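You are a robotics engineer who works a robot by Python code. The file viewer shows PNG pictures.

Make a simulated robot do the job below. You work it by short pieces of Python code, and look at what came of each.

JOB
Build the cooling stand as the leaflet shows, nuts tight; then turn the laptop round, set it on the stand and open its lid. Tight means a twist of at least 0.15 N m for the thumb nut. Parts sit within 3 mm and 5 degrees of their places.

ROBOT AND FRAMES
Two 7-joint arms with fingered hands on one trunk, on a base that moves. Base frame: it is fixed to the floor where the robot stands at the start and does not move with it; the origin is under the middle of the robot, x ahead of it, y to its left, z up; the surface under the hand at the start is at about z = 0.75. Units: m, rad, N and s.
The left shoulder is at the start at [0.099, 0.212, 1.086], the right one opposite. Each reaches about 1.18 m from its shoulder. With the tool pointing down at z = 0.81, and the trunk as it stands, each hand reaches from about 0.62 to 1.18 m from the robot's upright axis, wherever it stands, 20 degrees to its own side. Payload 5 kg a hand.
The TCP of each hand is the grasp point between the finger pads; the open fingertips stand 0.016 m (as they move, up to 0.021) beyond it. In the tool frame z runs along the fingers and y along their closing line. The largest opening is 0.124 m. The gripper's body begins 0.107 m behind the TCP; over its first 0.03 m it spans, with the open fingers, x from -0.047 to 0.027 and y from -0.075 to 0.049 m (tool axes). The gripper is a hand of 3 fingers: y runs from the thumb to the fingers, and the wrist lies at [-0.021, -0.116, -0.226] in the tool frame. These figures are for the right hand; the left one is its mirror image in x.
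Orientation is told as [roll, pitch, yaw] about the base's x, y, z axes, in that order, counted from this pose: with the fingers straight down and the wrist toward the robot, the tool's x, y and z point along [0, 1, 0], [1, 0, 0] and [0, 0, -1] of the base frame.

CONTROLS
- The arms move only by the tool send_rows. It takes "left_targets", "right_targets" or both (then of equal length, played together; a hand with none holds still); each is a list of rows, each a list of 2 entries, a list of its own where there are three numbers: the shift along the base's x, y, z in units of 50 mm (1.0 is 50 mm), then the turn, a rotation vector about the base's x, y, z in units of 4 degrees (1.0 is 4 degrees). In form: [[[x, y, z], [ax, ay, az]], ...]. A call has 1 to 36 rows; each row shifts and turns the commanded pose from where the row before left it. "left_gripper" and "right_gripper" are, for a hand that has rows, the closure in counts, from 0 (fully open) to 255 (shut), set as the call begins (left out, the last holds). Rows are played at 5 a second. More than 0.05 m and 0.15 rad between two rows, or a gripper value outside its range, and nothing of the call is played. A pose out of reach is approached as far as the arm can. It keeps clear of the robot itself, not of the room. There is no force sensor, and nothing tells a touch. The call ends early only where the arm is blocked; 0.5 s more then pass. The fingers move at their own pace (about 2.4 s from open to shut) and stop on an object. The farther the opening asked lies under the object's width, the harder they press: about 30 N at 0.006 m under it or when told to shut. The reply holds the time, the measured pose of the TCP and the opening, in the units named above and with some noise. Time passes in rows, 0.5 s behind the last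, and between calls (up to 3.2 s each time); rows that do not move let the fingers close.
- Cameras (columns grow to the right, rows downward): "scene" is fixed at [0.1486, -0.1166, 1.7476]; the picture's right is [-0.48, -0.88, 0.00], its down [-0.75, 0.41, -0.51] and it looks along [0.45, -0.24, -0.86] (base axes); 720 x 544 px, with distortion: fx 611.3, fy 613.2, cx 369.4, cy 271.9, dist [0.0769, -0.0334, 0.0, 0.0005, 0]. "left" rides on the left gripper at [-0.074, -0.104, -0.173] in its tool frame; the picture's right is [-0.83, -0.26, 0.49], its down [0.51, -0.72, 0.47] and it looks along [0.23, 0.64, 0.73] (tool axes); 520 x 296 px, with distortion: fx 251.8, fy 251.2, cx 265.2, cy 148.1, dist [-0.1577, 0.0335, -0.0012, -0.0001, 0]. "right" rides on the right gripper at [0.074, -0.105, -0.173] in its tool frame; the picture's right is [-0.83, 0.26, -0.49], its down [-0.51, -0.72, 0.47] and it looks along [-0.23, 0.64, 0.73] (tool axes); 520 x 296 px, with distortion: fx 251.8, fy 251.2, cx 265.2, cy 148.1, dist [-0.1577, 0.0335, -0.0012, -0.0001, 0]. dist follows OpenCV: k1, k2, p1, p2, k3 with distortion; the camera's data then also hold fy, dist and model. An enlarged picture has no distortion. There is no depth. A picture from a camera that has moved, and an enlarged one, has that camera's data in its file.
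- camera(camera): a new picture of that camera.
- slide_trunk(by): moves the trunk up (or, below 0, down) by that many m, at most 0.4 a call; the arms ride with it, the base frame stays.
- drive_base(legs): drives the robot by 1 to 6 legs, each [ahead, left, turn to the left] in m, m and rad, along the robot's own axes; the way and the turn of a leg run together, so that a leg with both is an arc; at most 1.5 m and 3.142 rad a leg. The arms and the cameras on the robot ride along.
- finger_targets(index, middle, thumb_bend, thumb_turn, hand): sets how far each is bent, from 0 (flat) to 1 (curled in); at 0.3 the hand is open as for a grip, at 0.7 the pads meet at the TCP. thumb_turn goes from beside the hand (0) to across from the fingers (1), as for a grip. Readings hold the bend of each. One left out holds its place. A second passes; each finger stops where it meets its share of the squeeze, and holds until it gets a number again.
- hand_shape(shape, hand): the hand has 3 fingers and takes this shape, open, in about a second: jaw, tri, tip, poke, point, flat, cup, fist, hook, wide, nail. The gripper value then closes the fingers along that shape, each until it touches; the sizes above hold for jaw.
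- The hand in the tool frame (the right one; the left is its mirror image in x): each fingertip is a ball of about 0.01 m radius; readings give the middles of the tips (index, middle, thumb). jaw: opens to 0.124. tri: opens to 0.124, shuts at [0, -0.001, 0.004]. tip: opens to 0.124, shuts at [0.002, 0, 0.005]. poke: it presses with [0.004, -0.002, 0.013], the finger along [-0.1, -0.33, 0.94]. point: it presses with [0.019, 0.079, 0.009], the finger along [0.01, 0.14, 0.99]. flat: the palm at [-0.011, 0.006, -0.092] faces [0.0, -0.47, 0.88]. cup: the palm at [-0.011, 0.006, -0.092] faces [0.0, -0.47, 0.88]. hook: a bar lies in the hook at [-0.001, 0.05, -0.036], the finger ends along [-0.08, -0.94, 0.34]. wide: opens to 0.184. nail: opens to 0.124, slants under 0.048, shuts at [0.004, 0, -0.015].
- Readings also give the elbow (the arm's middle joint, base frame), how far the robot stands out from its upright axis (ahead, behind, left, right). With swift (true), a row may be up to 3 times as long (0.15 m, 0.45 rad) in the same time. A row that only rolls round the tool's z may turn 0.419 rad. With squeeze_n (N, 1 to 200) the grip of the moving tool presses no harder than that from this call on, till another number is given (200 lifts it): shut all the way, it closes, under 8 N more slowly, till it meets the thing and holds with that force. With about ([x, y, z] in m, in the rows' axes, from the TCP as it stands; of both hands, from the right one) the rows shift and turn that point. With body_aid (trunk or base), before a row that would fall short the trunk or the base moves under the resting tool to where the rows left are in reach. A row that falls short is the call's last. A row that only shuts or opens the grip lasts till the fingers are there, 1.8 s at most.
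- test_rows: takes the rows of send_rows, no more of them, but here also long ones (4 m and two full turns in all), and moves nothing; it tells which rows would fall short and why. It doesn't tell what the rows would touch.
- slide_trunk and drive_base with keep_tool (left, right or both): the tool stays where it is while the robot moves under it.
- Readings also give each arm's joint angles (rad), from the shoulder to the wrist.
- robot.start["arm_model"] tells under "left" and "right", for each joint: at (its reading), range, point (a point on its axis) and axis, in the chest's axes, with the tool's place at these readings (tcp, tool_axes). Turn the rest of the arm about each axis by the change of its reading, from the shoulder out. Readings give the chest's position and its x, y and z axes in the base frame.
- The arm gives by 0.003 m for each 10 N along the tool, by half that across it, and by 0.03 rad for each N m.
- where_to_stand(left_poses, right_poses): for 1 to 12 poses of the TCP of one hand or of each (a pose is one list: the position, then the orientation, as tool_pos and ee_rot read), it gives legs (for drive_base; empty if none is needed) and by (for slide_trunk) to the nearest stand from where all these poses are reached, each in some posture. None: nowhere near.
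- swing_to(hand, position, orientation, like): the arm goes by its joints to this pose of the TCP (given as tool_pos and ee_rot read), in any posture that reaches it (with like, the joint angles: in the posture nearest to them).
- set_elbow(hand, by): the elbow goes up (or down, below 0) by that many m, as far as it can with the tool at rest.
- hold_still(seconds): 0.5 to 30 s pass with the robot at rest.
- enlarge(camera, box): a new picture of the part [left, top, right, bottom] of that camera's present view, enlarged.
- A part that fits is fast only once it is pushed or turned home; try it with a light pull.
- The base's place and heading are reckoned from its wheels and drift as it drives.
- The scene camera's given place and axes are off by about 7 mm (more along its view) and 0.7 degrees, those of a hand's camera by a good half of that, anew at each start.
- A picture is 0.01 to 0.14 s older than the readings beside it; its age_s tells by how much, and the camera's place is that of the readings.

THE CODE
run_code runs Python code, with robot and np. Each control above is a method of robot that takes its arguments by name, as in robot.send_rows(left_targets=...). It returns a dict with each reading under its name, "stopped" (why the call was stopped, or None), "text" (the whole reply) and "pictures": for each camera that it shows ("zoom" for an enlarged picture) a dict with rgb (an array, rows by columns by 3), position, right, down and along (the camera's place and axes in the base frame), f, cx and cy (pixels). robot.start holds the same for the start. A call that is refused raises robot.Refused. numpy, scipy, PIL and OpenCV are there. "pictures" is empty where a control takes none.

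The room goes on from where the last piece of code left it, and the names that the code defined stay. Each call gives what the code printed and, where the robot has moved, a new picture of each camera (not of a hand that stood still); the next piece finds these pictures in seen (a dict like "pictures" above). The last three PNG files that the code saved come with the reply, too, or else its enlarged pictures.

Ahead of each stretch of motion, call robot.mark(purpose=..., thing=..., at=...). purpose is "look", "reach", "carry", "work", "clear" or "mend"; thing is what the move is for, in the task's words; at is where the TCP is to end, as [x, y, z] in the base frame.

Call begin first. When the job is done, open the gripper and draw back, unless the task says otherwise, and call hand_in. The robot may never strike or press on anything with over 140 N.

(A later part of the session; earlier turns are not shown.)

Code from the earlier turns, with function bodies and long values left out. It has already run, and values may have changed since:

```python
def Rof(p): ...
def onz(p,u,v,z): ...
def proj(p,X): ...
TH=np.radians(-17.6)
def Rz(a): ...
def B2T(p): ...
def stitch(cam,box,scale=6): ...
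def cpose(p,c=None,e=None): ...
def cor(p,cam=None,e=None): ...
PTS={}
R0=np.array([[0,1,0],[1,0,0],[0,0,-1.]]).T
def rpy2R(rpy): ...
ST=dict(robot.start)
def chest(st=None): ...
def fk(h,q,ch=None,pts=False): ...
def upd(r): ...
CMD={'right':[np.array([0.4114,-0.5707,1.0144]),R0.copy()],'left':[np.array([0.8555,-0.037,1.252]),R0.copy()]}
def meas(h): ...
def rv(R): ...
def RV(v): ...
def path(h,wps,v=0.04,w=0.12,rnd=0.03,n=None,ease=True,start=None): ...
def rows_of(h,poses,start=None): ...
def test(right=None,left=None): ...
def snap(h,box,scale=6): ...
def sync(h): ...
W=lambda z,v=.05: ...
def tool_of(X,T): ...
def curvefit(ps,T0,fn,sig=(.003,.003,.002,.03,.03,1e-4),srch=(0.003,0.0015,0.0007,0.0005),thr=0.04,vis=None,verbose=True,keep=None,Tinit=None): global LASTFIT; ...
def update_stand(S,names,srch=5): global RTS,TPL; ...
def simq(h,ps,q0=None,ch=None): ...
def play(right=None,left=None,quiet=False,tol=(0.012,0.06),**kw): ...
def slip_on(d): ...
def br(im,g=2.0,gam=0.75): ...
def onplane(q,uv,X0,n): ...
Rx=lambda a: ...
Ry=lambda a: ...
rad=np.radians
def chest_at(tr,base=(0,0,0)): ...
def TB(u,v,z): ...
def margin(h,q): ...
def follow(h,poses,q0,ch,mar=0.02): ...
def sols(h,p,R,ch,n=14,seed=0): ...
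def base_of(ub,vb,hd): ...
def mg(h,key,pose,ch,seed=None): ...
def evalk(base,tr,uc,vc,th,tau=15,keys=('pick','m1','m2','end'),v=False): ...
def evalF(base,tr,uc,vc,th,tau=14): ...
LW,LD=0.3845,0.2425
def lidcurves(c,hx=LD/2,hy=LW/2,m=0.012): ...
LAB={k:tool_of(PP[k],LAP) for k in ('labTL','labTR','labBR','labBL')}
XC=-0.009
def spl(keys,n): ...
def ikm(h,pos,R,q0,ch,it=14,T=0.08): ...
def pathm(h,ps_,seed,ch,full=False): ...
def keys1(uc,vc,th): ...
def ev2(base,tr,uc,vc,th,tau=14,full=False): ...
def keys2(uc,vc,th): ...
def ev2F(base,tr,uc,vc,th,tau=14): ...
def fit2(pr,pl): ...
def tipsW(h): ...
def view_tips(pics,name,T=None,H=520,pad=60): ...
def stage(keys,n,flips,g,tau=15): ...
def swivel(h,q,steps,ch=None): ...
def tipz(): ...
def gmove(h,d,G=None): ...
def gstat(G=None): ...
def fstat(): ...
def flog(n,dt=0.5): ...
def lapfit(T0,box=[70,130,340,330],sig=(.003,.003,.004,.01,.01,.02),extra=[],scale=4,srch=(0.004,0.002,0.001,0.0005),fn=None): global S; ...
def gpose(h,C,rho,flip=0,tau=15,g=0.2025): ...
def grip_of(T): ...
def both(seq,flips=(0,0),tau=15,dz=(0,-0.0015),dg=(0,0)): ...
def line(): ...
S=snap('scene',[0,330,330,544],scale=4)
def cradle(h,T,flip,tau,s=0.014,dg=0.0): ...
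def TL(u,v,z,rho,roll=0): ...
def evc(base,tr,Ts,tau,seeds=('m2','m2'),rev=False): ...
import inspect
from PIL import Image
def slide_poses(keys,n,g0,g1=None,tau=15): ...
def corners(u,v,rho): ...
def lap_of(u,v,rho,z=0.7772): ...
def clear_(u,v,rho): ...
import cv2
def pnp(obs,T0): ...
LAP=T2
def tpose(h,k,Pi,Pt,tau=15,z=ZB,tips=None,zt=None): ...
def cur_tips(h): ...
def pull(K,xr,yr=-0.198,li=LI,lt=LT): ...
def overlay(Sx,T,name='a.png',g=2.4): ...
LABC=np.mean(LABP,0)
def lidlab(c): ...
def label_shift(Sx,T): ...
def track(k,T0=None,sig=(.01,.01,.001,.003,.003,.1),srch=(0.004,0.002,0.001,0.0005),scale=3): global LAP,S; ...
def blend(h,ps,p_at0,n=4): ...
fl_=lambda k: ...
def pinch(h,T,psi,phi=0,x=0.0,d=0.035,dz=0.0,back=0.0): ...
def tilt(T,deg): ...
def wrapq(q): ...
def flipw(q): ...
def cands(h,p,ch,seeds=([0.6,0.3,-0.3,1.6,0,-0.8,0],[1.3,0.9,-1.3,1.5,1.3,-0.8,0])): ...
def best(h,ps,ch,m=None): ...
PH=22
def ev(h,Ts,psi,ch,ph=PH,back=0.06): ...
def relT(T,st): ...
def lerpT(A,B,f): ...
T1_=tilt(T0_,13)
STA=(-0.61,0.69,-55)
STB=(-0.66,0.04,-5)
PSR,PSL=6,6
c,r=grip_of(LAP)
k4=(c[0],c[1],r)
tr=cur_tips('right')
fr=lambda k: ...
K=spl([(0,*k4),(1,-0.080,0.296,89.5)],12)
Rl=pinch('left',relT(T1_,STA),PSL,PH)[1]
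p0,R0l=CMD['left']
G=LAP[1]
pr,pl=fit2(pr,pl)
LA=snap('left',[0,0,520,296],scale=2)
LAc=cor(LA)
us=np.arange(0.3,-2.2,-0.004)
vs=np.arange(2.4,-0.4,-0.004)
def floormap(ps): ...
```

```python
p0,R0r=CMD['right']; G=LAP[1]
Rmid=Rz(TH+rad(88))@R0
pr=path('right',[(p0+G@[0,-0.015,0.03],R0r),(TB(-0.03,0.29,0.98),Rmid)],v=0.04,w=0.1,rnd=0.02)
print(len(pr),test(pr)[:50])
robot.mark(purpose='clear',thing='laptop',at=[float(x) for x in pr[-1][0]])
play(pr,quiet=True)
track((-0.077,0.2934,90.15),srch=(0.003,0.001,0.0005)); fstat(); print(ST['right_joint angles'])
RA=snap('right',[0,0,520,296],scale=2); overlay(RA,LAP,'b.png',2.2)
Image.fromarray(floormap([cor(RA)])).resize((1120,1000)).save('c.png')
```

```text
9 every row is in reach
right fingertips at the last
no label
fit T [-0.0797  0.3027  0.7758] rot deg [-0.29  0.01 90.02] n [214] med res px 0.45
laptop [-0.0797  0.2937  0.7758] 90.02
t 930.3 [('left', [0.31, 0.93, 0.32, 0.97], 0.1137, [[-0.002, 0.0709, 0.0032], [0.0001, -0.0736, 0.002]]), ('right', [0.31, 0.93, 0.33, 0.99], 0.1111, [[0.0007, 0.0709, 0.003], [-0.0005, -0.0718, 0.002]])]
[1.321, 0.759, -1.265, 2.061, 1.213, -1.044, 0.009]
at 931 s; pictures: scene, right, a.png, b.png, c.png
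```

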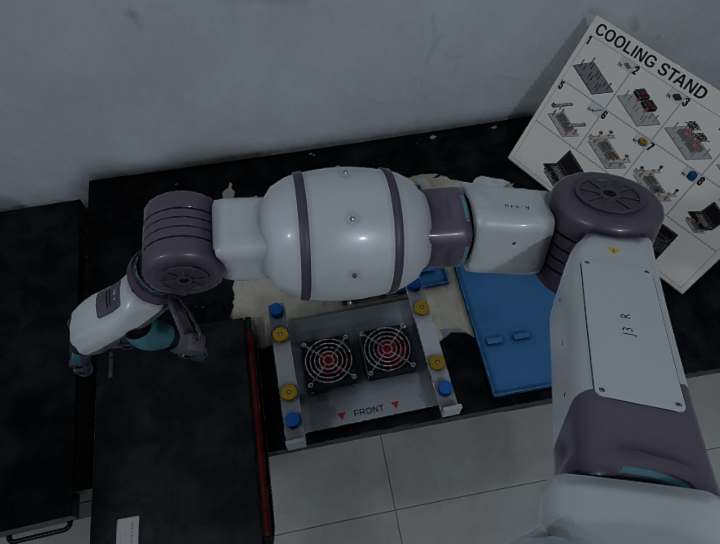

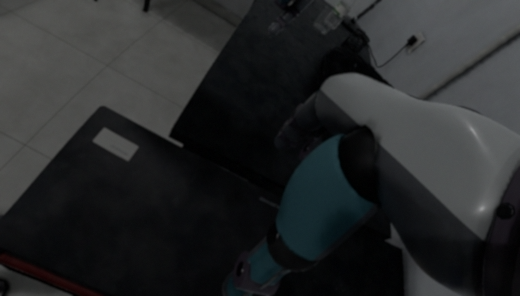

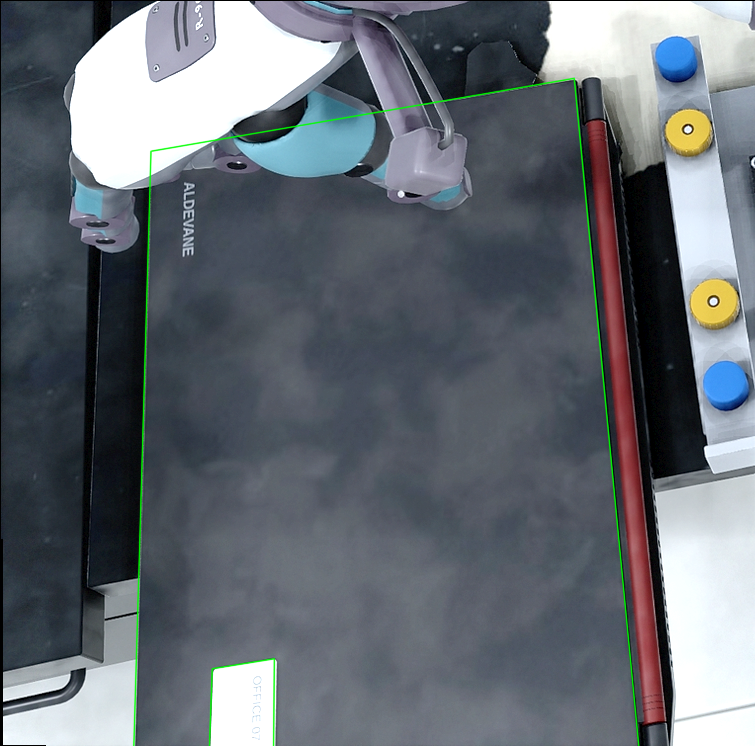

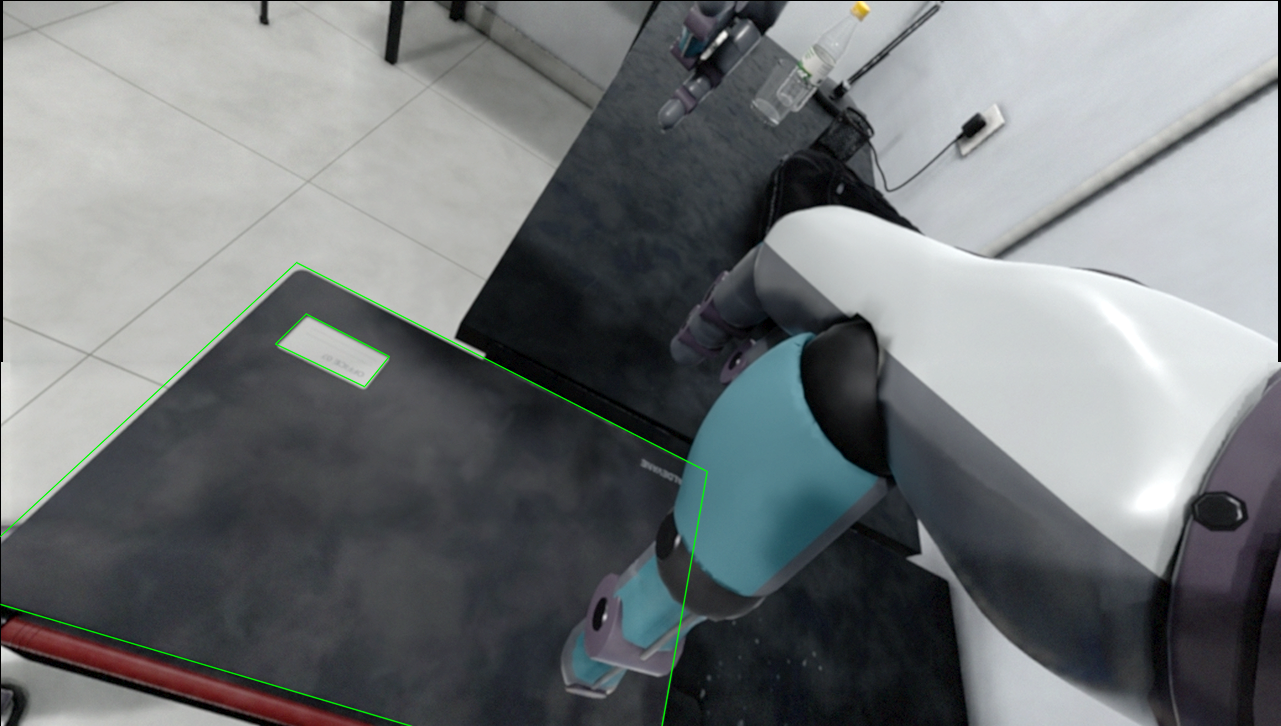

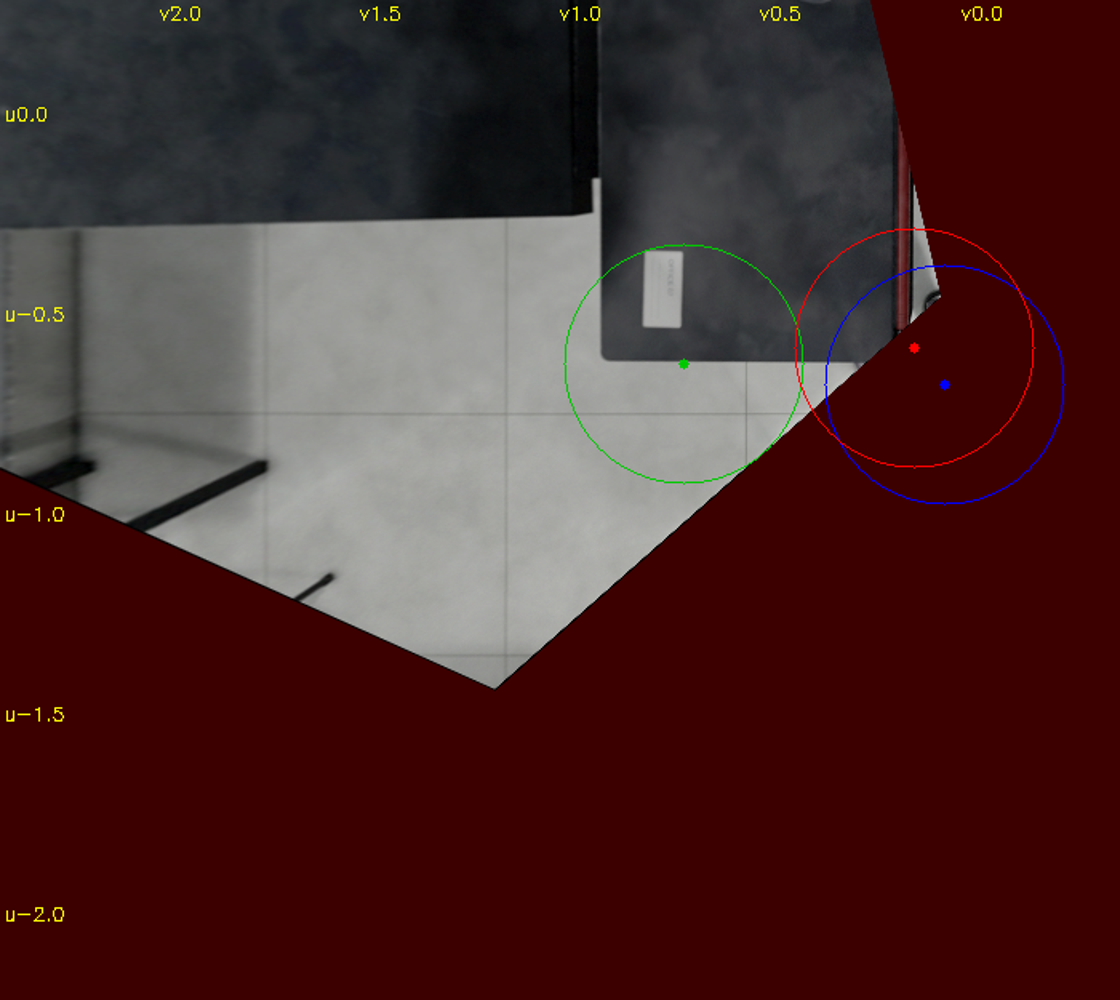

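```python
print([k for k in ST.keys()])
def odo(): 
    for k in ST:
        if 'heading' in k: return np.array(ST[k],float)
def leg_to(cur,goal):
    th=(goal[2]-cur[2]+np.pi)%(2*np.pi)-np.pi; d=Rz(-cur[2])[:2,:2]@(np.array(goal[:2])-cur[:2])
    V=np.eye(2) if abs(th)<1e-6 else np.array([[np.sin(th),-(1-np.cos(th))],[1-np.cos(th),np.sin(th)]])/th
    t=np.linalg.solve(V,d); return [float(t[0]),float(t[1]),float(th)]
o=odo(); gA=base_of(*STA); leg=leg_to(o,gA); print(o,np.round(gA,3),np.round(leg,3),ST['left_elbow'],ST['right_elbow'])
LAP_EDGE=LAP
pR=Rz(gA[2])@meas('right')[0]+[gA[0],gA[1],0]
robot.mark(purpose='reach',thing='laptop',at=[float(x) for x in pR])
r=upd(robot.drive_base(legs=[leg])); print(r['stopped']); print(r['text'])
```

```text
['stopped', 'text', 'time_s', 'left_tool_pos', 'left_ee_rot', 'left_grip_width', 'left_shape', 'left_bend', 'left_fingertips', 'left_joint angles', 'left_elbow', 'right_tool_pos', 'right_ee_rot', 'right_grip_width', 'right_shape', 'right_bend', 'right_fingertips', 'right_joint angles', 'right_elbow', 'trunk travel left (down, up)', 'robot x, y, heading', 'stands out', 'chest position', 'chest axes', 'pictures', 'arm_model', "right joints allow a turn about the tool's z of", 'right hand out of reach, approached as far as the arm can', "left joints allow a turn about the tool's z of", 'taken']
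[ 0.002  -0.0035 -0.004 ] [ 0.132  0.56  -1.266] [-0.245  0.567 -1.262] [0.2328, 0.6236, 1.1955] [0.3641, -0.5179, 1.1674]
None
time_s: 936.5
left_tool_pos: [0.6185, 0.0838, 0.9906]
left_ee_rot: [-0.038, 0.957, -0.235]
left_grip_width: 0.1137
left_shape: tip
left_bend: [0.31, 0.93, 0.32, 0.97]
left_fingertips: [[-0.002, 0.0709, 0.0032], [0.0134, -0.0039, -0.0573], [0.0001, -0.0736, 0.002]]
left_joint angles: [1.105, 1.089, -0.874, 1.728, 1.576, -1.62, 1.581]
left_elbow: [0.7906, 0.5245, 1.196]
right_tool_pos: [0.3047, 0.0178, 0.9796]
right_ee_rot: [0.003, 0.005, -0.039]
right_grip_width: 0.1111
right_shape: nail
right_bend: [0.31, 0.93, 0.33, 0.99]
right_fingertips: [[0.0007, 0.0709, 0.003], [-0.0128, -0.0032, -0.0568], [-0.0005, -0.0718, 0.002]]
right_joint angles: [1.321, 0.757, -1.265, 2.059, 1.216, -1.044, 0.007]
right_elbow: [-0.2491, 0.049, 1.1694]
trunk travel left (down, up): [-0.525, 0.038]
robot x, y, heading: [0.1272, 0.5569, -1.256]
stands out: [0.722, 0.26, 0.715, 0.601]
chest position: [0.133, 0.5391, 1.3461]
chest axes: [[0.2982, -0.9178, -0.2622], [0.951, 0.309, -0.0003], [0.0813, -0.2493, 0.965]]
cut short: leg 1
at 937 s; pictures: scene, right, left
```

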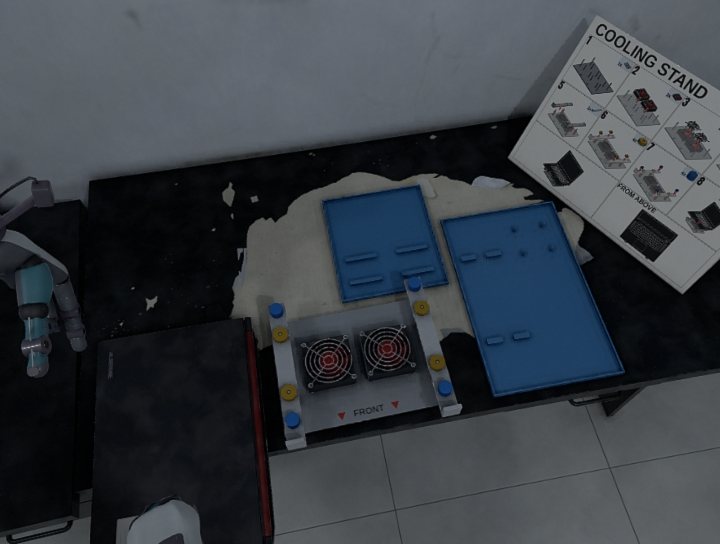

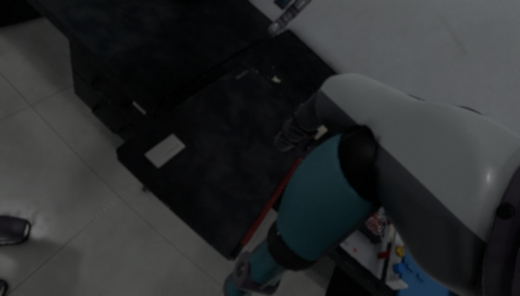

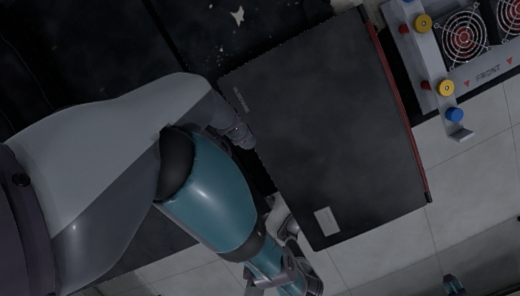

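```python
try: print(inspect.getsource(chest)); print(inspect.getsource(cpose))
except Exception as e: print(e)
print(np.round(r['pictures']['scene']['position'],4),np.round(r['pictures']['scene']['along'],4))
W=[np.zeros(3),np.eye(3)]
def meas_o(h): return np.array(ST[h+'_tool_pos']),rpy2R(ST[h+'_ee_rot'])
def meas(h): p,R=meas_o(h); return W[1]@p+W[0],W[1]@R
def rows_of(h,poses,start=None):
    p0,Ra=start or CMD[h]; rows=[]
    for p,R in poses:
        rows.append([[float(a) for a in W[1].T@(p-p0)/0.05],[float(a) for a in np.degrees(W[1].T@rv(R@Ra.T))/4]]); p0,Ra=p,R
    return rows
def snap(h,box,scale=6):
    p=stitch(h,box,scale)
    if h!='scene':
        p['position']=W[1]@p['position']+W[0]
        for k in ('right','down','along'): p[k]=W[1]@p[k]
        p['tool']=meas(h); p['q']=list(ST[h+'_joint angles'])
    return p
def setW(D):
    """D=(t,R): correction in the world, applied to everything that rides on the robot"""
    W[0]=D[1]@W[0]+D[0]; W[1]=D[1]@W[1]
    for h in CMD: CMD[h]=[D[1]@CMD[h][0]+D[0],D[1]@CMD[h][1]]
sync('left'); sync('right')
track((-0.0797,0.2937,90.0),srch=(0.003,0.001,0.0005)); LAP_EDGE=LAP
RA=snap('right',[80,40,330,280],scale=3); overlay(RA,LAP,'b.png',3)
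LA=snap('left',[200,0,480,270],scale=3); overlay(LA,LAP,'c.png',2.5)
```

```text
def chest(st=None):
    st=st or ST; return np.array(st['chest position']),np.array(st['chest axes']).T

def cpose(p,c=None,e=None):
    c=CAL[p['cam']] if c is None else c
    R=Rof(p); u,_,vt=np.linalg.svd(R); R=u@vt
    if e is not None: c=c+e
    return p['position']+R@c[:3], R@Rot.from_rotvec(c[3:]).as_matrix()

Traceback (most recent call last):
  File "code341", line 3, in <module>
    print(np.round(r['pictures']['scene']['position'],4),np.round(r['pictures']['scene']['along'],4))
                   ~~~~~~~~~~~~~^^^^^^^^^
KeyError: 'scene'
at 937 s; pictures: none, as the robot has not moved
```

```python
print(np.round(seen['scene']['position'],4),np.round(seen['scene']['along'],4))
W=[np.zeros(3),np.eye(3)]
def meas_o(h): return np.array(ST[h+'_tool_pos']),rpy2R(ST[h+'_ee_rot'])
def meas(h): p,R=meas_o(h); return W[1]@p+W[0],W[1]@R
def chest(st=None):
    st=st or ST; return W[1]@np.array(st['chest position'])+W[0],W[1]@np.array(st['chest axes']).T
def rows_of(h,poses,start=None):
    p0,Ra=start or CMD[h]; rows=[]
    for p,R in poses:
        rows.append([[float(a) for a in W[1].T@(p-p0)/0.05],[float(a) for a in np.degrees(W[1].T@rv(R@Ra.T))/4]]); p0,Ra=p,R
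    return rows
def snap(h,box,scale=6):
    p=stitch(h,box,scale)
    if h!='scene':
        p['position']=W[1]@p['position']+W[0]
        for k in ('right','down','along'): p[k]=W[1]@p[k]
        p['tool']=meas(h); p['q']=list(ST[h+'_joint angles'])
    return p
def setW(D):
    W[0]=D[1]@W[0]+D[0]; W[1]=D[1]@W[1]
    for h in CMD: CMD[h]=[D[1]@CMD[h][0]+D[0],D[1]@CMD[h][1]]
sync('left'); sync('right')
track((-0.0797,0.2937,90.0),srch=(0.003,0.001,0.0005)); LAP_EDGE=LAP
RA=snap('right',[80,40,330,280],scale=3); overlay(RA,LAP,'b.png',3)
LA=snap('left',[200,0,480,270],scale=3); overlay(LA,LAP,'c.png',2.5)
```

```text
[ 0.1486 -0.1166  1.7476] [ 0.4519 -0.2449 -0.8578]
no label
fit T [-0.0794  0.3026  0.7759] rot deg [-0.32 -0.1  89.92] n [241] med res px 0.26
laptop [-0.0794  0.2936  0.7759] 89.92
at 940 s; pictures: a.png, b.png, c.png
```

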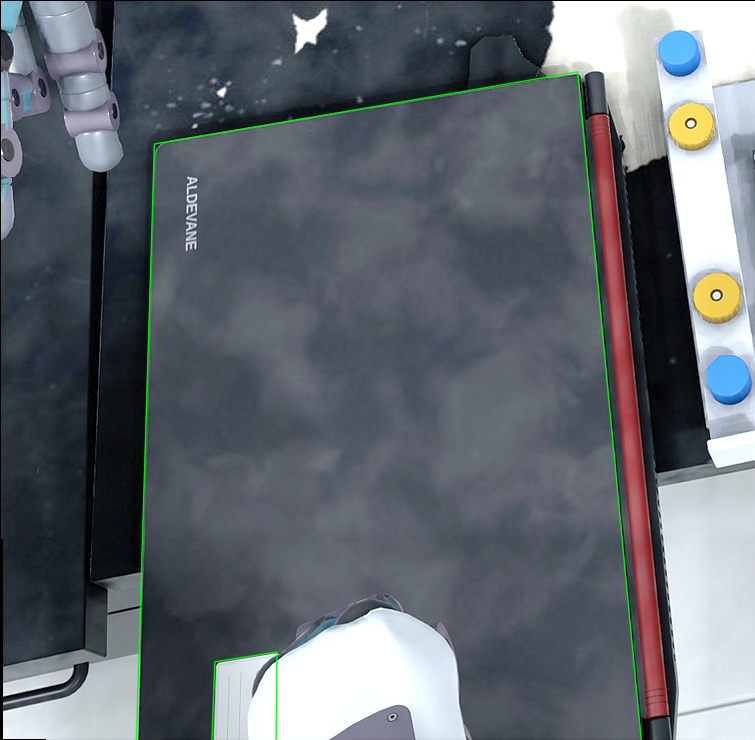

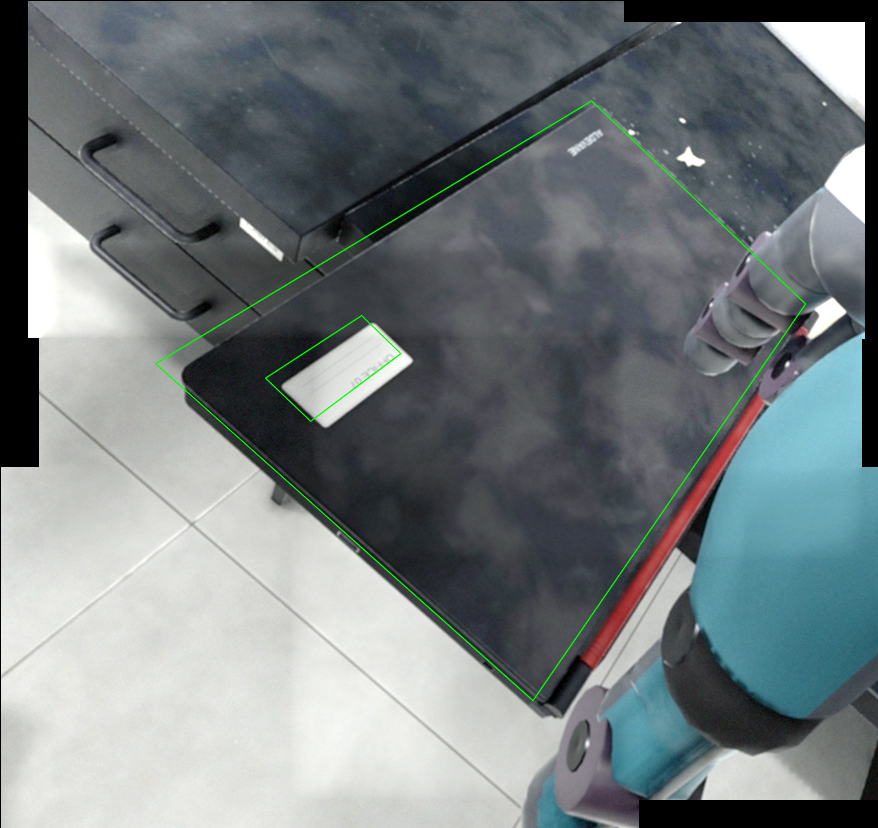

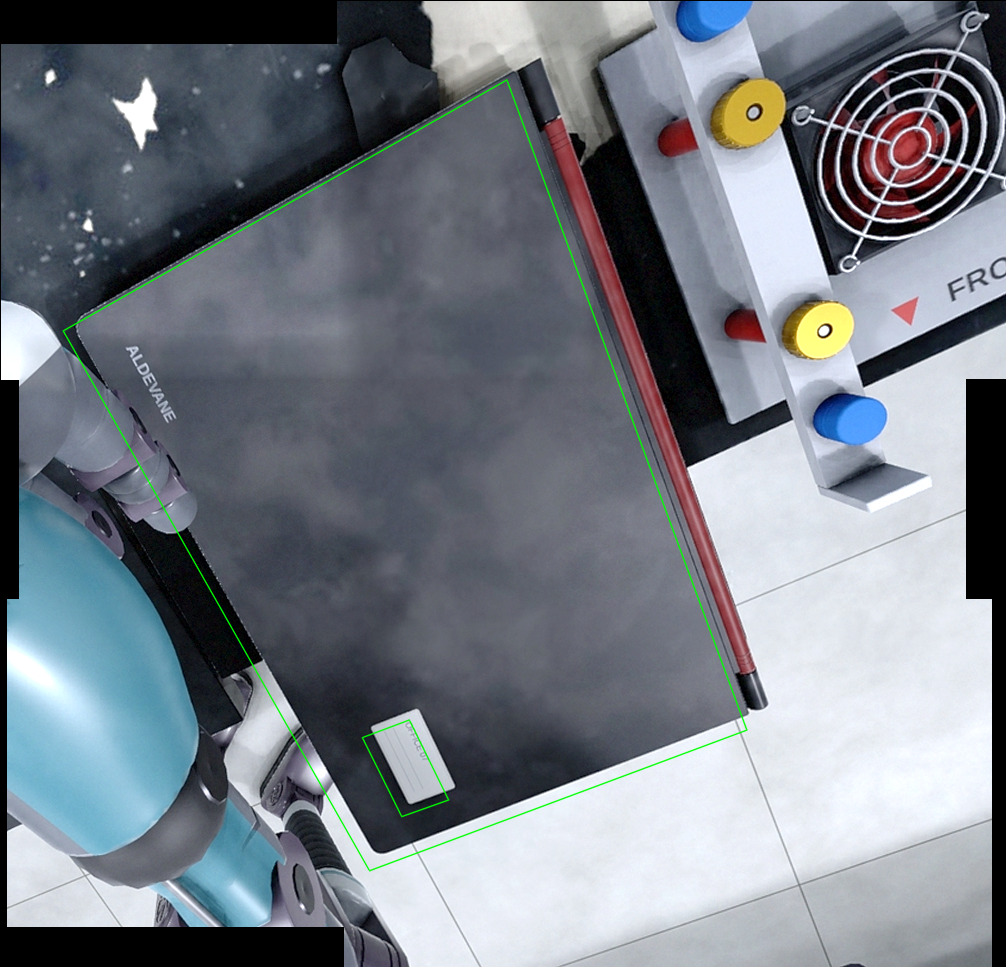

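```python
def shift_by(P,T,px):
    X=tool_of(onz(cor(P),*px,(T[0]+T[1]@LABC)[2]),T)-LABC; return (T[0]+T[1]@[X[0],X[1],0],T[1])
TR=curvefit([RA],shift_by(RA,LAP,(346,375)),lidlab,sig=(.01,.01,.002,.01,.01,.05),thr=0.02,srch=(0.004,0.002,0.001,0.0005))
TLf=curvefit([LA],shift_by(LA,LAP,(413,756)),lidlab,sig=(.01,.01,.002,.01,.01,.05),thr=0.02,srch=(0.005,0.003,0.001,0.0005))
overlay(RA,TR,'b.png',3); overlay(LA,TLf,'c.png',2.5)
print(grip_of(LAP),grip_of(TR),grip_of(TLf))
```

```text
fit T [-0.0841  0.295   0.7808] rot deg [-0.36 -0.8  90.35] n [266] med res px 0.26
fit T [-0.0769  0.2955  0.7772] rot deg [-2.6  -1.96 90.2 ] n [298] med res px 0.5
(array([-0.0794,  0.2936,  0.7759]), np.float64(89.91538867706011)) (array([-0.084 ,  0.286 ,  0.7807]), np.float64(90.35504936512793)) (array([-0.0769,  0.2865,  0.7773]), np.float64(90.21214979547645))
at 940 s; pictures: b.png, c.png
```

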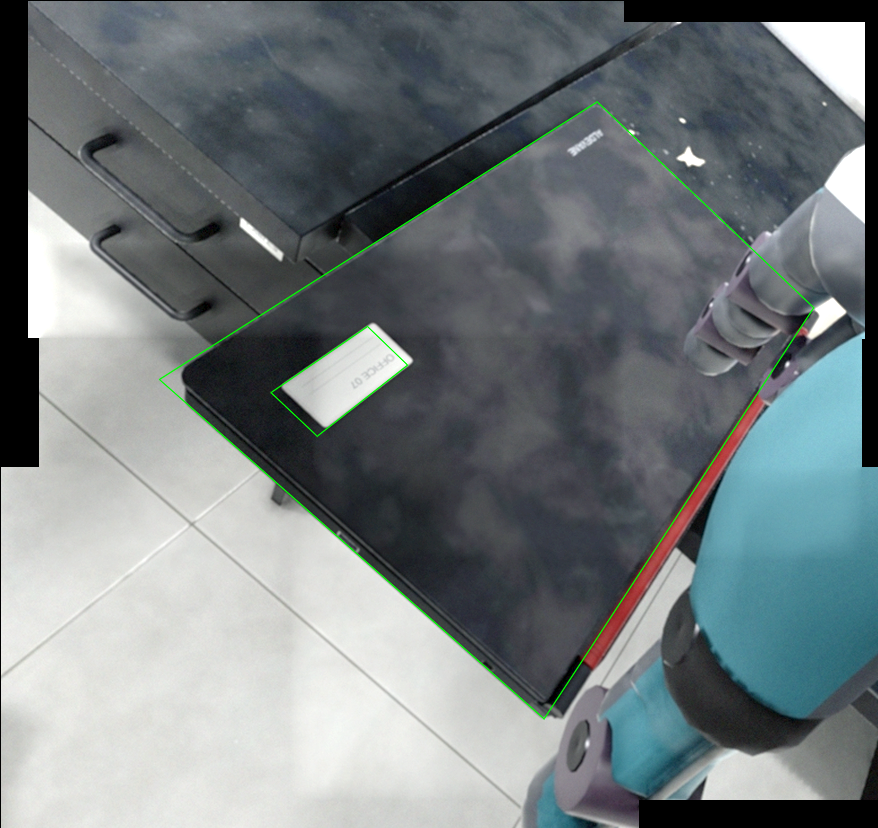

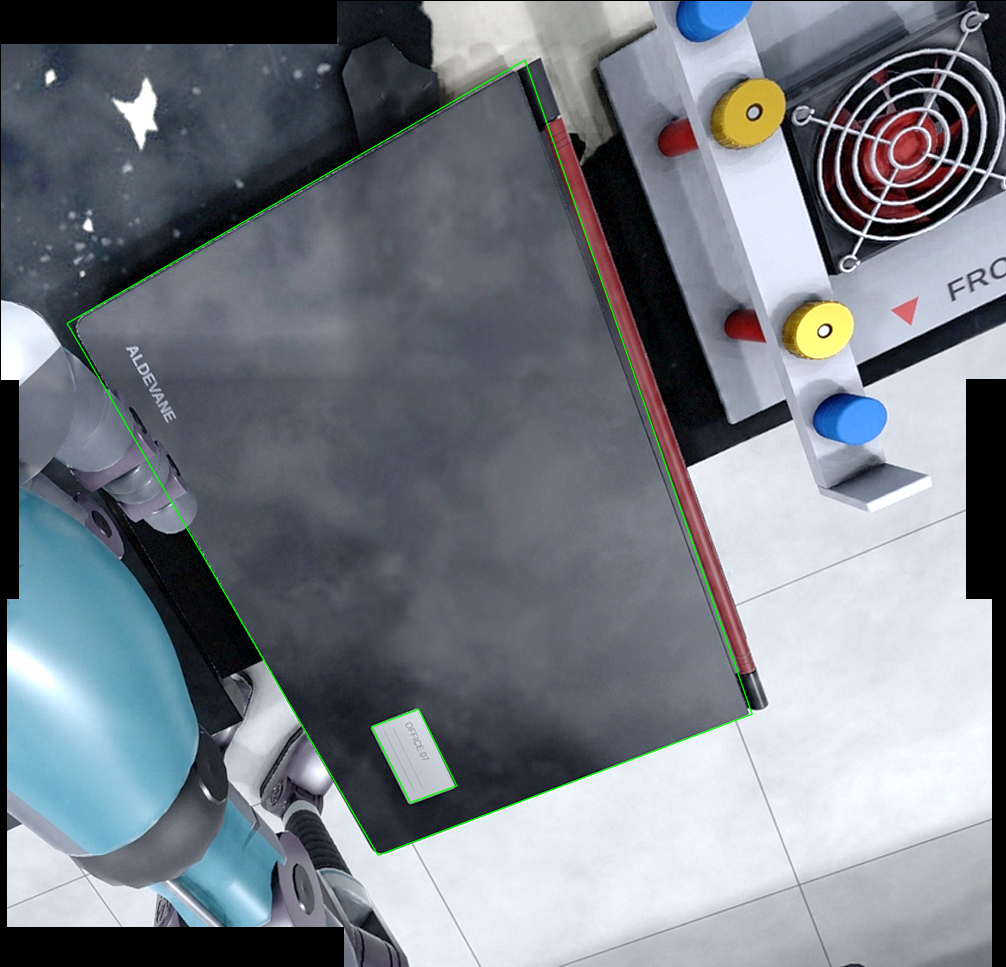

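```python
RAc,LAc=cor(RA),cor(LA)
oR=[(RAc,LAB['labTL'],(281,388)),(RAc,LAB['labTR'],(374,322)),(RAc,LAB['labBR'],(413,362)),(RAc,LAB['labBL'],(326,429)),(RAc,(LD/2,-LW/2,0),(597,103)),(RAc,(-LD/2,LW/2,0),(545,700)),(RAc,(LD/2,LW/2,0),(176,378))]
oL=[(LAc,LAB['labTL'],(371,727)),(LAc,LAB['labTR'],(418,708)),(LAc,LAB['labBR'],(456,787)),(LAc,LAB['labBL'],(408,805)),(LAc,(LD/2,-LW/2,0),(73,322)),(LAc,(-LD/2,-LW/2,0),(517,70)),(LAc,(-LD/2,LW/2,0),(748,712)),(LAc,(LD/2,LW/2,0),(376,856))]
def show(T): c,r=grip_of(T); print(c.round(4),round(r,2),np.degrees(rv(Rz(TH+rad(r)).T@T[1])).round(2))
for o in (oR,oL,oR+oL): T=pnp(o,LAP); show(T)
TJ=T
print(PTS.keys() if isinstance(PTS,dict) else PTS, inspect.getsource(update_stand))
for nm,px in (('pinRL',(754,113)),('pinFL',(824,331))): print(nm,B2T(onz(LAc,*px,0.80)))
```

```text
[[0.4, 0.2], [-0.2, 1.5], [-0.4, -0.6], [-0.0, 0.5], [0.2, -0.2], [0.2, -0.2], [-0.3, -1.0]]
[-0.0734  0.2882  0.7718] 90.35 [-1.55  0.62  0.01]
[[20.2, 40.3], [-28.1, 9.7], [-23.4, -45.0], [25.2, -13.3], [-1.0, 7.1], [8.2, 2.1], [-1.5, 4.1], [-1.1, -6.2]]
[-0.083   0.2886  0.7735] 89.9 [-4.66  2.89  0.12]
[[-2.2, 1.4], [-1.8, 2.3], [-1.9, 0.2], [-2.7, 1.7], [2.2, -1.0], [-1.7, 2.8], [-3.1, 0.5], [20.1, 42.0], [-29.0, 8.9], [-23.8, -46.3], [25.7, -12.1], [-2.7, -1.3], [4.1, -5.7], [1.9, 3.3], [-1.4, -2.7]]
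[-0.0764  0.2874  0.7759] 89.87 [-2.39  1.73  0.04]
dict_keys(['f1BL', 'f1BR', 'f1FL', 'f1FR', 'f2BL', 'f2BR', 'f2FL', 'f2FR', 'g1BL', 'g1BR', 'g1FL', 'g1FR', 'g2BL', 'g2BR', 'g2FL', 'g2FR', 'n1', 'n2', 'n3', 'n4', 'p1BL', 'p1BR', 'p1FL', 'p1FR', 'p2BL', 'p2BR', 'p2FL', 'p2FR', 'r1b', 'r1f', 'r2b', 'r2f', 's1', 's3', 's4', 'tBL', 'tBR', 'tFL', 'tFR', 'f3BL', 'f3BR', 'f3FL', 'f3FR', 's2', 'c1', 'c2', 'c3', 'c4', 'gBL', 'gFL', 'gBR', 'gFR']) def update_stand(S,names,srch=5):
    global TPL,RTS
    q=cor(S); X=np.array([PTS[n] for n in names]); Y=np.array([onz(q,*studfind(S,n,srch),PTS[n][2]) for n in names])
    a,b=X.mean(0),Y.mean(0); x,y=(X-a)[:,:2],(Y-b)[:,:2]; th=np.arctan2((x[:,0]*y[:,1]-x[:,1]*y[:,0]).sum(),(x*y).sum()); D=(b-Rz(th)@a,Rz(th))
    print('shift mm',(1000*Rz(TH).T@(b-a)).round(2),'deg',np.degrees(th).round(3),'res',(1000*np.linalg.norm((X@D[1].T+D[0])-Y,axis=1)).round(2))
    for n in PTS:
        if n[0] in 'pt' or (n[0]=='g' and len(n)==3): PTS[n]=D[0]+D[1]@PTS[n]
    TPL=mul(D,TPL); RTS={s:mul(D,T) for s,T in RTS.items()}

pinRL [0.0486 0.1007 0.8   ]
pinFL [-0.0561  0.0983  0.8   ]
at 940 s; pictures: none, as the robot has not moved
```

```python
print({k:B2T(PTS[k]).round(4).tolist() for k in ('tBL','tFL','tBR','tFR','gBL','gFL','gBR','gFR','p1BL','p1FL')})
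oL=[(LAc,LAB['labTR'],(371,727)),(LAc,LAB['labBR'],(418,708)),(LAc,LAB['labBL'],(456,787)),(LAc,LAB['labTL'],(408,805))]+oL[4:]
show(pnp(oL,LAP)); TJ=pnp(oR+oL,LAP); show(TJ)
TS_=curvefit([S],LAP,lidlab,sig=(.01,.01,.004,.03,.03,.1),thr=0.02,srch=(0.002,0.001,0.0005)); show(TS_)
for nm,px in (('tBL',(754,113)),('tFL',(824,331))): print(nm,B2T(onz(LAc,*px,PTS[nm][2])).round(4))
```

```text
{'tBL': [0.0468, 0.1164, 0.8205], 'tFL': [-0.0532, 0.1146, 0.8205], 'tBR': [0.0512, -0.1237, 0.8205], 'tFR': [-0.0487, -0.1256, 0.8205], 'gBL': [0.0919, 0.118, 0.8171], 'gFL': [-0.0982, 0.1136, 0.8171], 'gBR': [0.0975, -0.1216, 0.8171], 'gFR': [-0.0928, -0.1273, 0.8171], 'p1BL': [0.033, 0.0819, 0.7996], 'p1FL': [-0.0385, 0.0806, 0.7996]}
[[-0.2, -0.5], [-0.4, -0.0], [-0.2, -0.4], [0.7, -0.8], [-0.3, 0.1], [0.1, -0.0], [-0.4, 0.7], [0.7, 1.0]]
[-0.078   0.2865  0.7709] 90.0 [-1.36 -0.78 -0.01]
[[-0.3, -0.0], [-0.2, 1.4], [-0.3, -0.1], [-0.6, 0.9], [0.9, 0.8], [-0.6, 3.3], [-1.8, -2.1], [-0.7, -1.0], [-0.7, -0.5], [-0.1, -0.4], [0.6, -0.8], [-2.1, -1.3], [-1.9, -3.0], [1.6, 0.6], [0.6, 1.2]]
[-0.0757  0.2868  0.7726] 90.19 [-0.91 -0.43 -0.  ]
fit T [-0.0792  0.3033  0.7727] rot deg [-0.81 -1.1  89.74] n [245] med res px 0.26
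[-0.0792  0.2943  0.7727] 89.74 [-1.21 -0.19 -0.  ]
tBL [0.0506 0.1126 0.8205]
tFL [-0.0485  0.1103  0.8205]
at 940 s; pictures: none, as the robot has not moved
```

```python
LAP=LAP_EDGE=TS_
c=LAP[0].copy(); c[2]=0; Rc=Rz(rad(-0.3)); setW((c-Rc@c+Rz(TH)@[-0.0035,0.006,0],Rc))
def comT(T): return (T[0]+T[1]@[XC,0,-0.0105],T[1])
def lidT(T): return (T[0]-T[1]@[XC,0,-0.0105],T[1])
TC0=comT(LAP); TC1=tilt(TC0,11.8)
gR=pinch('right',TC0,PSR,PH); preR=pinch('right',TC0,PSR,PH,back=0.075,dz=0.003)
gL=pinch('left',TC1,PSL,PH); preL=pinch('left',TC1,PSL,PH,back=0.085,dz=0.012)
print(B2T(gR[0]),B2T(preR[0]),B2T(gL[0]),B2T(preL[0]))
Rv=lambda yaw,ph: Rz(TH+rad(yaw))@Ry(rad(90-ph))@R0
print(np.degrees(rv(Rv(-174,PH-1.2).T@gR[1])))
pr=path('right',[(TB(-0.31,0.23,0.96),Rv(-60,90)),(TB(-0.345,0.26,0.88),Rv(-135,62)),preR],v=0.04,w=0.145,rnd=0.03)
pl=path('left',[(TB(0.12,0.34,0.95),preL[1]),preL],v=0.02,rnd=0.03)
pr,pl=fit2(pr,pl); print(len(pr)); print(test(pr,pl))
Q=simq('right',pr); print(Q[::4].round(2),Q[-1].round(2))
```

```text
[-0.2362  0.295   0.7588] [-0.3109  0.2875  0.7602] [0.071  0.2936 0.8057] [0.1507 0.3021 0.8365]
[0.0275 0.2194 0.1456]
27
every row is in reach
left fingertips at the last pose, as now bent (base frame): [[0.779, -0.056, 0.778], [0.789, -0.042, 0.873], [0.7, -0.036, 0.896]]
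right fingertips at the last pose, as now bent (base frame): [[0.274, 0.083, 0.693], [0.248, 0.102, 0.784], [0.323, 0.074, 0.827]]
[[ 1.31  0.76 -1.26  2.08  1.16 -1.05  0.09]
 [ 1.22  0.74 -1.23  2.21  0.71 -1.27  0.77]
 [ 1.14  0.63 -1.22  2.25  0.44 -1.69  1.3 ]
 [ 1.02  0.53 -1.1   2.18  0.44 -1.97  1.72]
 [ 0.84  0.44 -0.91  2.12  0.51 -2.13  2.12]
 [ 0.6   0.38 -0.68  2.1   0.54 -2.02  2.44]
 [ 0.26  0.34 -0.49  2.07  0.51 -1.5   2.59]] [ 0.17  0.3  -0.44  2.04  0.51 -1.32  2.62]
at 942 s; pictures: scene
```

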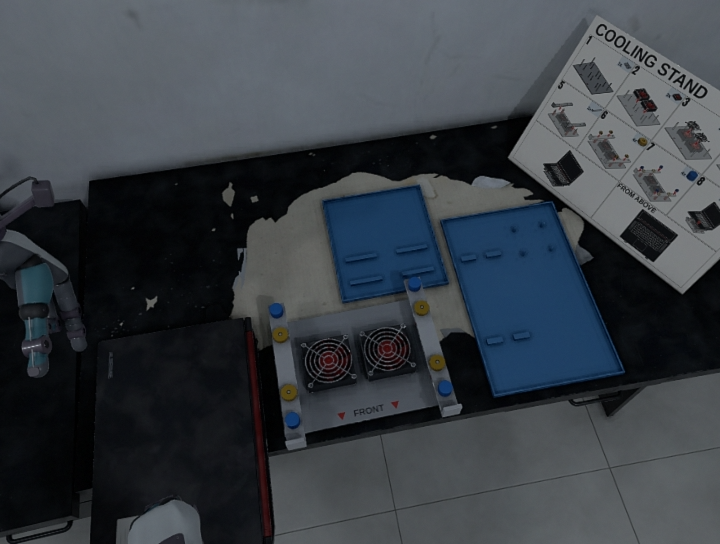

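```python
for w1,w2 in ((90,62),(75,45),(65,35),(90,40)):
    pr=path('right',[(TB(-0.31,0.22,0.95),Rv(-55,w1)),(TB(-0.345,0.25,0.86),Rv(-130,w2)),preR],v=0.04,w=0.145,rnd=0.03)
    Q=simq('right',pr); print(w1,w2,len(pr),np.min([margin('right',q) for q in Q],0).round(2))
pr=path('right',[(TB(-0.31,0.22,0.95),Rv(-55,75)),(TB(-0.345,0.25,0.86),Rv(-130,42)),preR],v=0.04,w=0.145,rnd=0.03)
pl=path('left',[(TB(0.12,0.34,0.95),preL[1]),preL],v=0.015,rnd=0.03)
pr,pl=fit2(pr,pl); t_=test(pr,pl); print(len(pr),t_[:80])
if t_.startswith('every row'):
    robot.mark(purpose='reach',thing='laptop',at=[float(x) for x in preR[0]])
    upd(robot.hand_shape(shape='jaw',hand='right')); upd(robot.hand_shape(shape='jaw',hand='left'))
    play(pr,pl,quiet=True,right_gripper=125,left_gripper=135,squeeze_n=200)
    print(ST['text'])
```

```text
90 62 27 [ 1.34  0.73  1.3   0.28  1.7  -0.09  0.35]
75 45 26 [1.51 0.97 1.3  0.39 1.69 0.25 0.08]
65 35 26 [ 1.61  1.01  1.3   0.44  1.68  0.33 -0.03]
90 40 27 [1.38 0.81 1.3  0.28 1.7  0.19 0.27]
26 every row is in reach
left fingertips at the last pose, as now bent (base frame)
time_s: 952.1
left_tool_pos: [0.7399, -0.0461, 0.8379]
left_ee_rot: [-0.038, 0.957, -0.235]
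left_grip_width: 0.0585
left_shape: jaw
left_bend: [0.51, 0.51, 0.5, 1.0]
left_fingertips: [[-0.0092, 0.039, 0.0051], [0.016, 0.0393, 0.0055], [0.0008, -0.0395, 0.0035]]
left_joint angles: [1.23, 0.716, -0.956, 0.871, 1.4, -1.548, 1.073]
left_elbow: [0.7194, 0.369, 1.1426]
right_tool_pos: [0.2969, 0.0781, 0.76]
right_ee_rot: [0.001, 1.204, 2.945]
right_grip_width: 0.0623
right_shape: jaw
right_bend: [0.5, 0.5, 0.5, 1.0]
right_fingertips: [[0.0077, 0.0405, 0.005], [-0.016, 0.0407, 0.0047], [0.0006, -0.0438, 0.0038]]
right_joint angles: [0.286, 0.487, -0.635, 2.039, 0.574, -1.203, 2.824]
right_elbow: [-0.2453, 0.355, 0.909]
left joints allow a turn about the tool's z of: [1.571, -0.524]
right joints allow a turn about the tool's z of: [1.222, -1.745]
trunk travel left (down, up): [-0.525, 0.038]
robot x, y, heading: [0.127, 0.5568, -1.256]
stands out: [0.883, 0.26, 0.616, 0.508]
chest position: [0.1327, 0.5375, 1.3467]
chest axes: [[0.2986, -0.9175, -0.2627], [0.9509, 0.3095, 0.0001], [0.0813, -0.2499, 0.9649]]
at 952 s; pictures: scene, right, left
```

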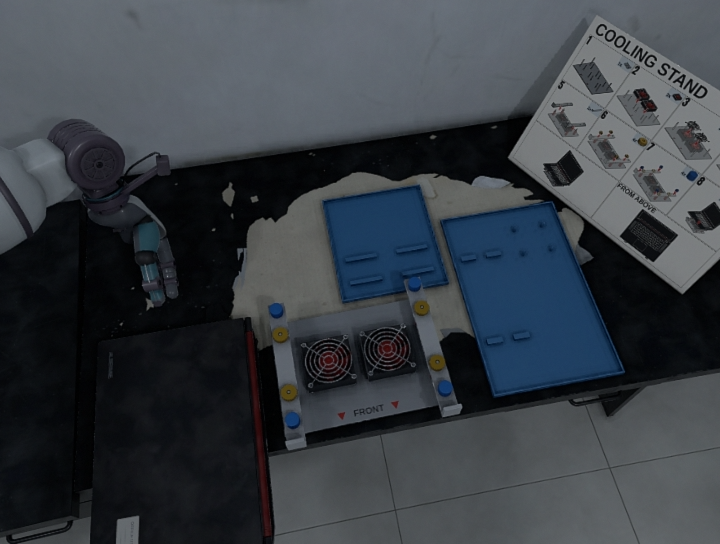

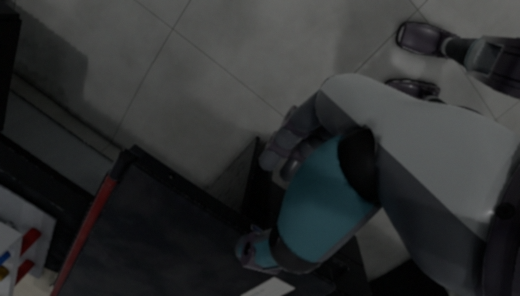

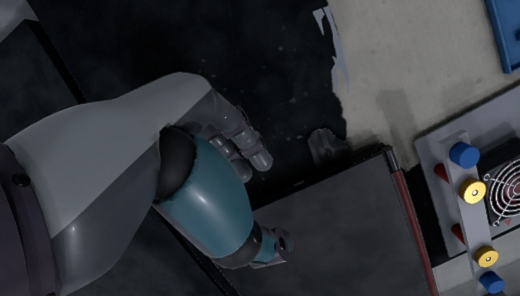

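```python
RA=snap('right',[30,110,330,296],scale=3); im=overlay(RA,LAP,None,3.5)
for X in ((LD/2-0.01,LW/2,-0.021),(-LD/2,LW/2,-0.021)): cv2.circle(im,tuple(int(a) for a in proj(cor(RA),LAP[0]+LAP[1]@np.array(X))),3,(255,0,0),-1)
Image.fromarray(im).save('b.png')
LA=snap('left',[200,100,500,296],scale=3); overlay(LA,LAP,'c.png',2.5)
TLIFT=TL(-0.085,0.294,0.875,91)
seq=[TC0,tilt(TC0,6),TC1]+[lerpT(TC1,TLIFT,f) for f in (0.25,0.5,0.75,1)]
print(test([pinch('right',T,PSR,PH) for T in seq]))
print(test(None,[pinch('left',T,PSL,PH) for T in seq[2:]]))
print(simq('right',[pinch('right',T,PSR,PH) for T in seq]).round(2))
for q in swivel('right',ST['right_joint angles'],-5): print(q.round(2),B2T(fk('right',q,None,True)[2][3]).round(3))
```

```text
every row is in reach
right fingertips at the last pose, as now bent (base frame): [[0.351, 0.056, 0.836], [0.355, 0.08, 0.836], [0.382, 0.059, 0.914]]
every row is in reach
left fingertips at the last pose, as now bent (base frame): [[0.674, -0.039, 0.838], [0.678, -0.014, 0.838], [0.648, -0.025, 0.912]]
[[ 0.38  0.35 -0.69  1.93  0.51 -1.24  2.85]
 [ 0.33  0.37 -0.68  1.9   0.54 -1.07  2.78]
 [ 0.3   0.38 -0.67  1.85  0.59 -0.91  2.71]
 [ 0.33  0.39 -0.66  1.94  0.57 -1.06  2.78]
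 [ 0.37  0.39 -0.66  2.01  0.56 -1.2   2.84]
 [ 0.42  0.38 -0.66  2.07  0.57 -1.35  2.89]
 [ 0.48  0.37 -0.66  2.12  0.59 -1.49  2.94]]
[ 0.29  0.49 -0.64  2.04  0.57 -1.2   2.82] [-0.912  0.391  0.909]
[ 0.25  0.44 -0.58  2.04  0.56 -1.23  2.77] [-0.905  0.413  0.9  ]
[ 0.22  0.4  -0.53  2.04  0.55 -1.27  2.72] [-0.897  0.435  0.892]
[ 0.19  0.35 -0.48  2.04  0.53 -1.3   2.66] [-0.887  0.458  0.885]
[ 0.16  0.29 -0.43  2.04  0.51 -1.33  2.61] [-0.876  0.48   0.878]
[ 0.14  0.24 -0.38  2.04  0.49 -1.36  2.55] [-0.864  0.503  0.873]
at 952 s; pictures: scene, b.png, c.png
```

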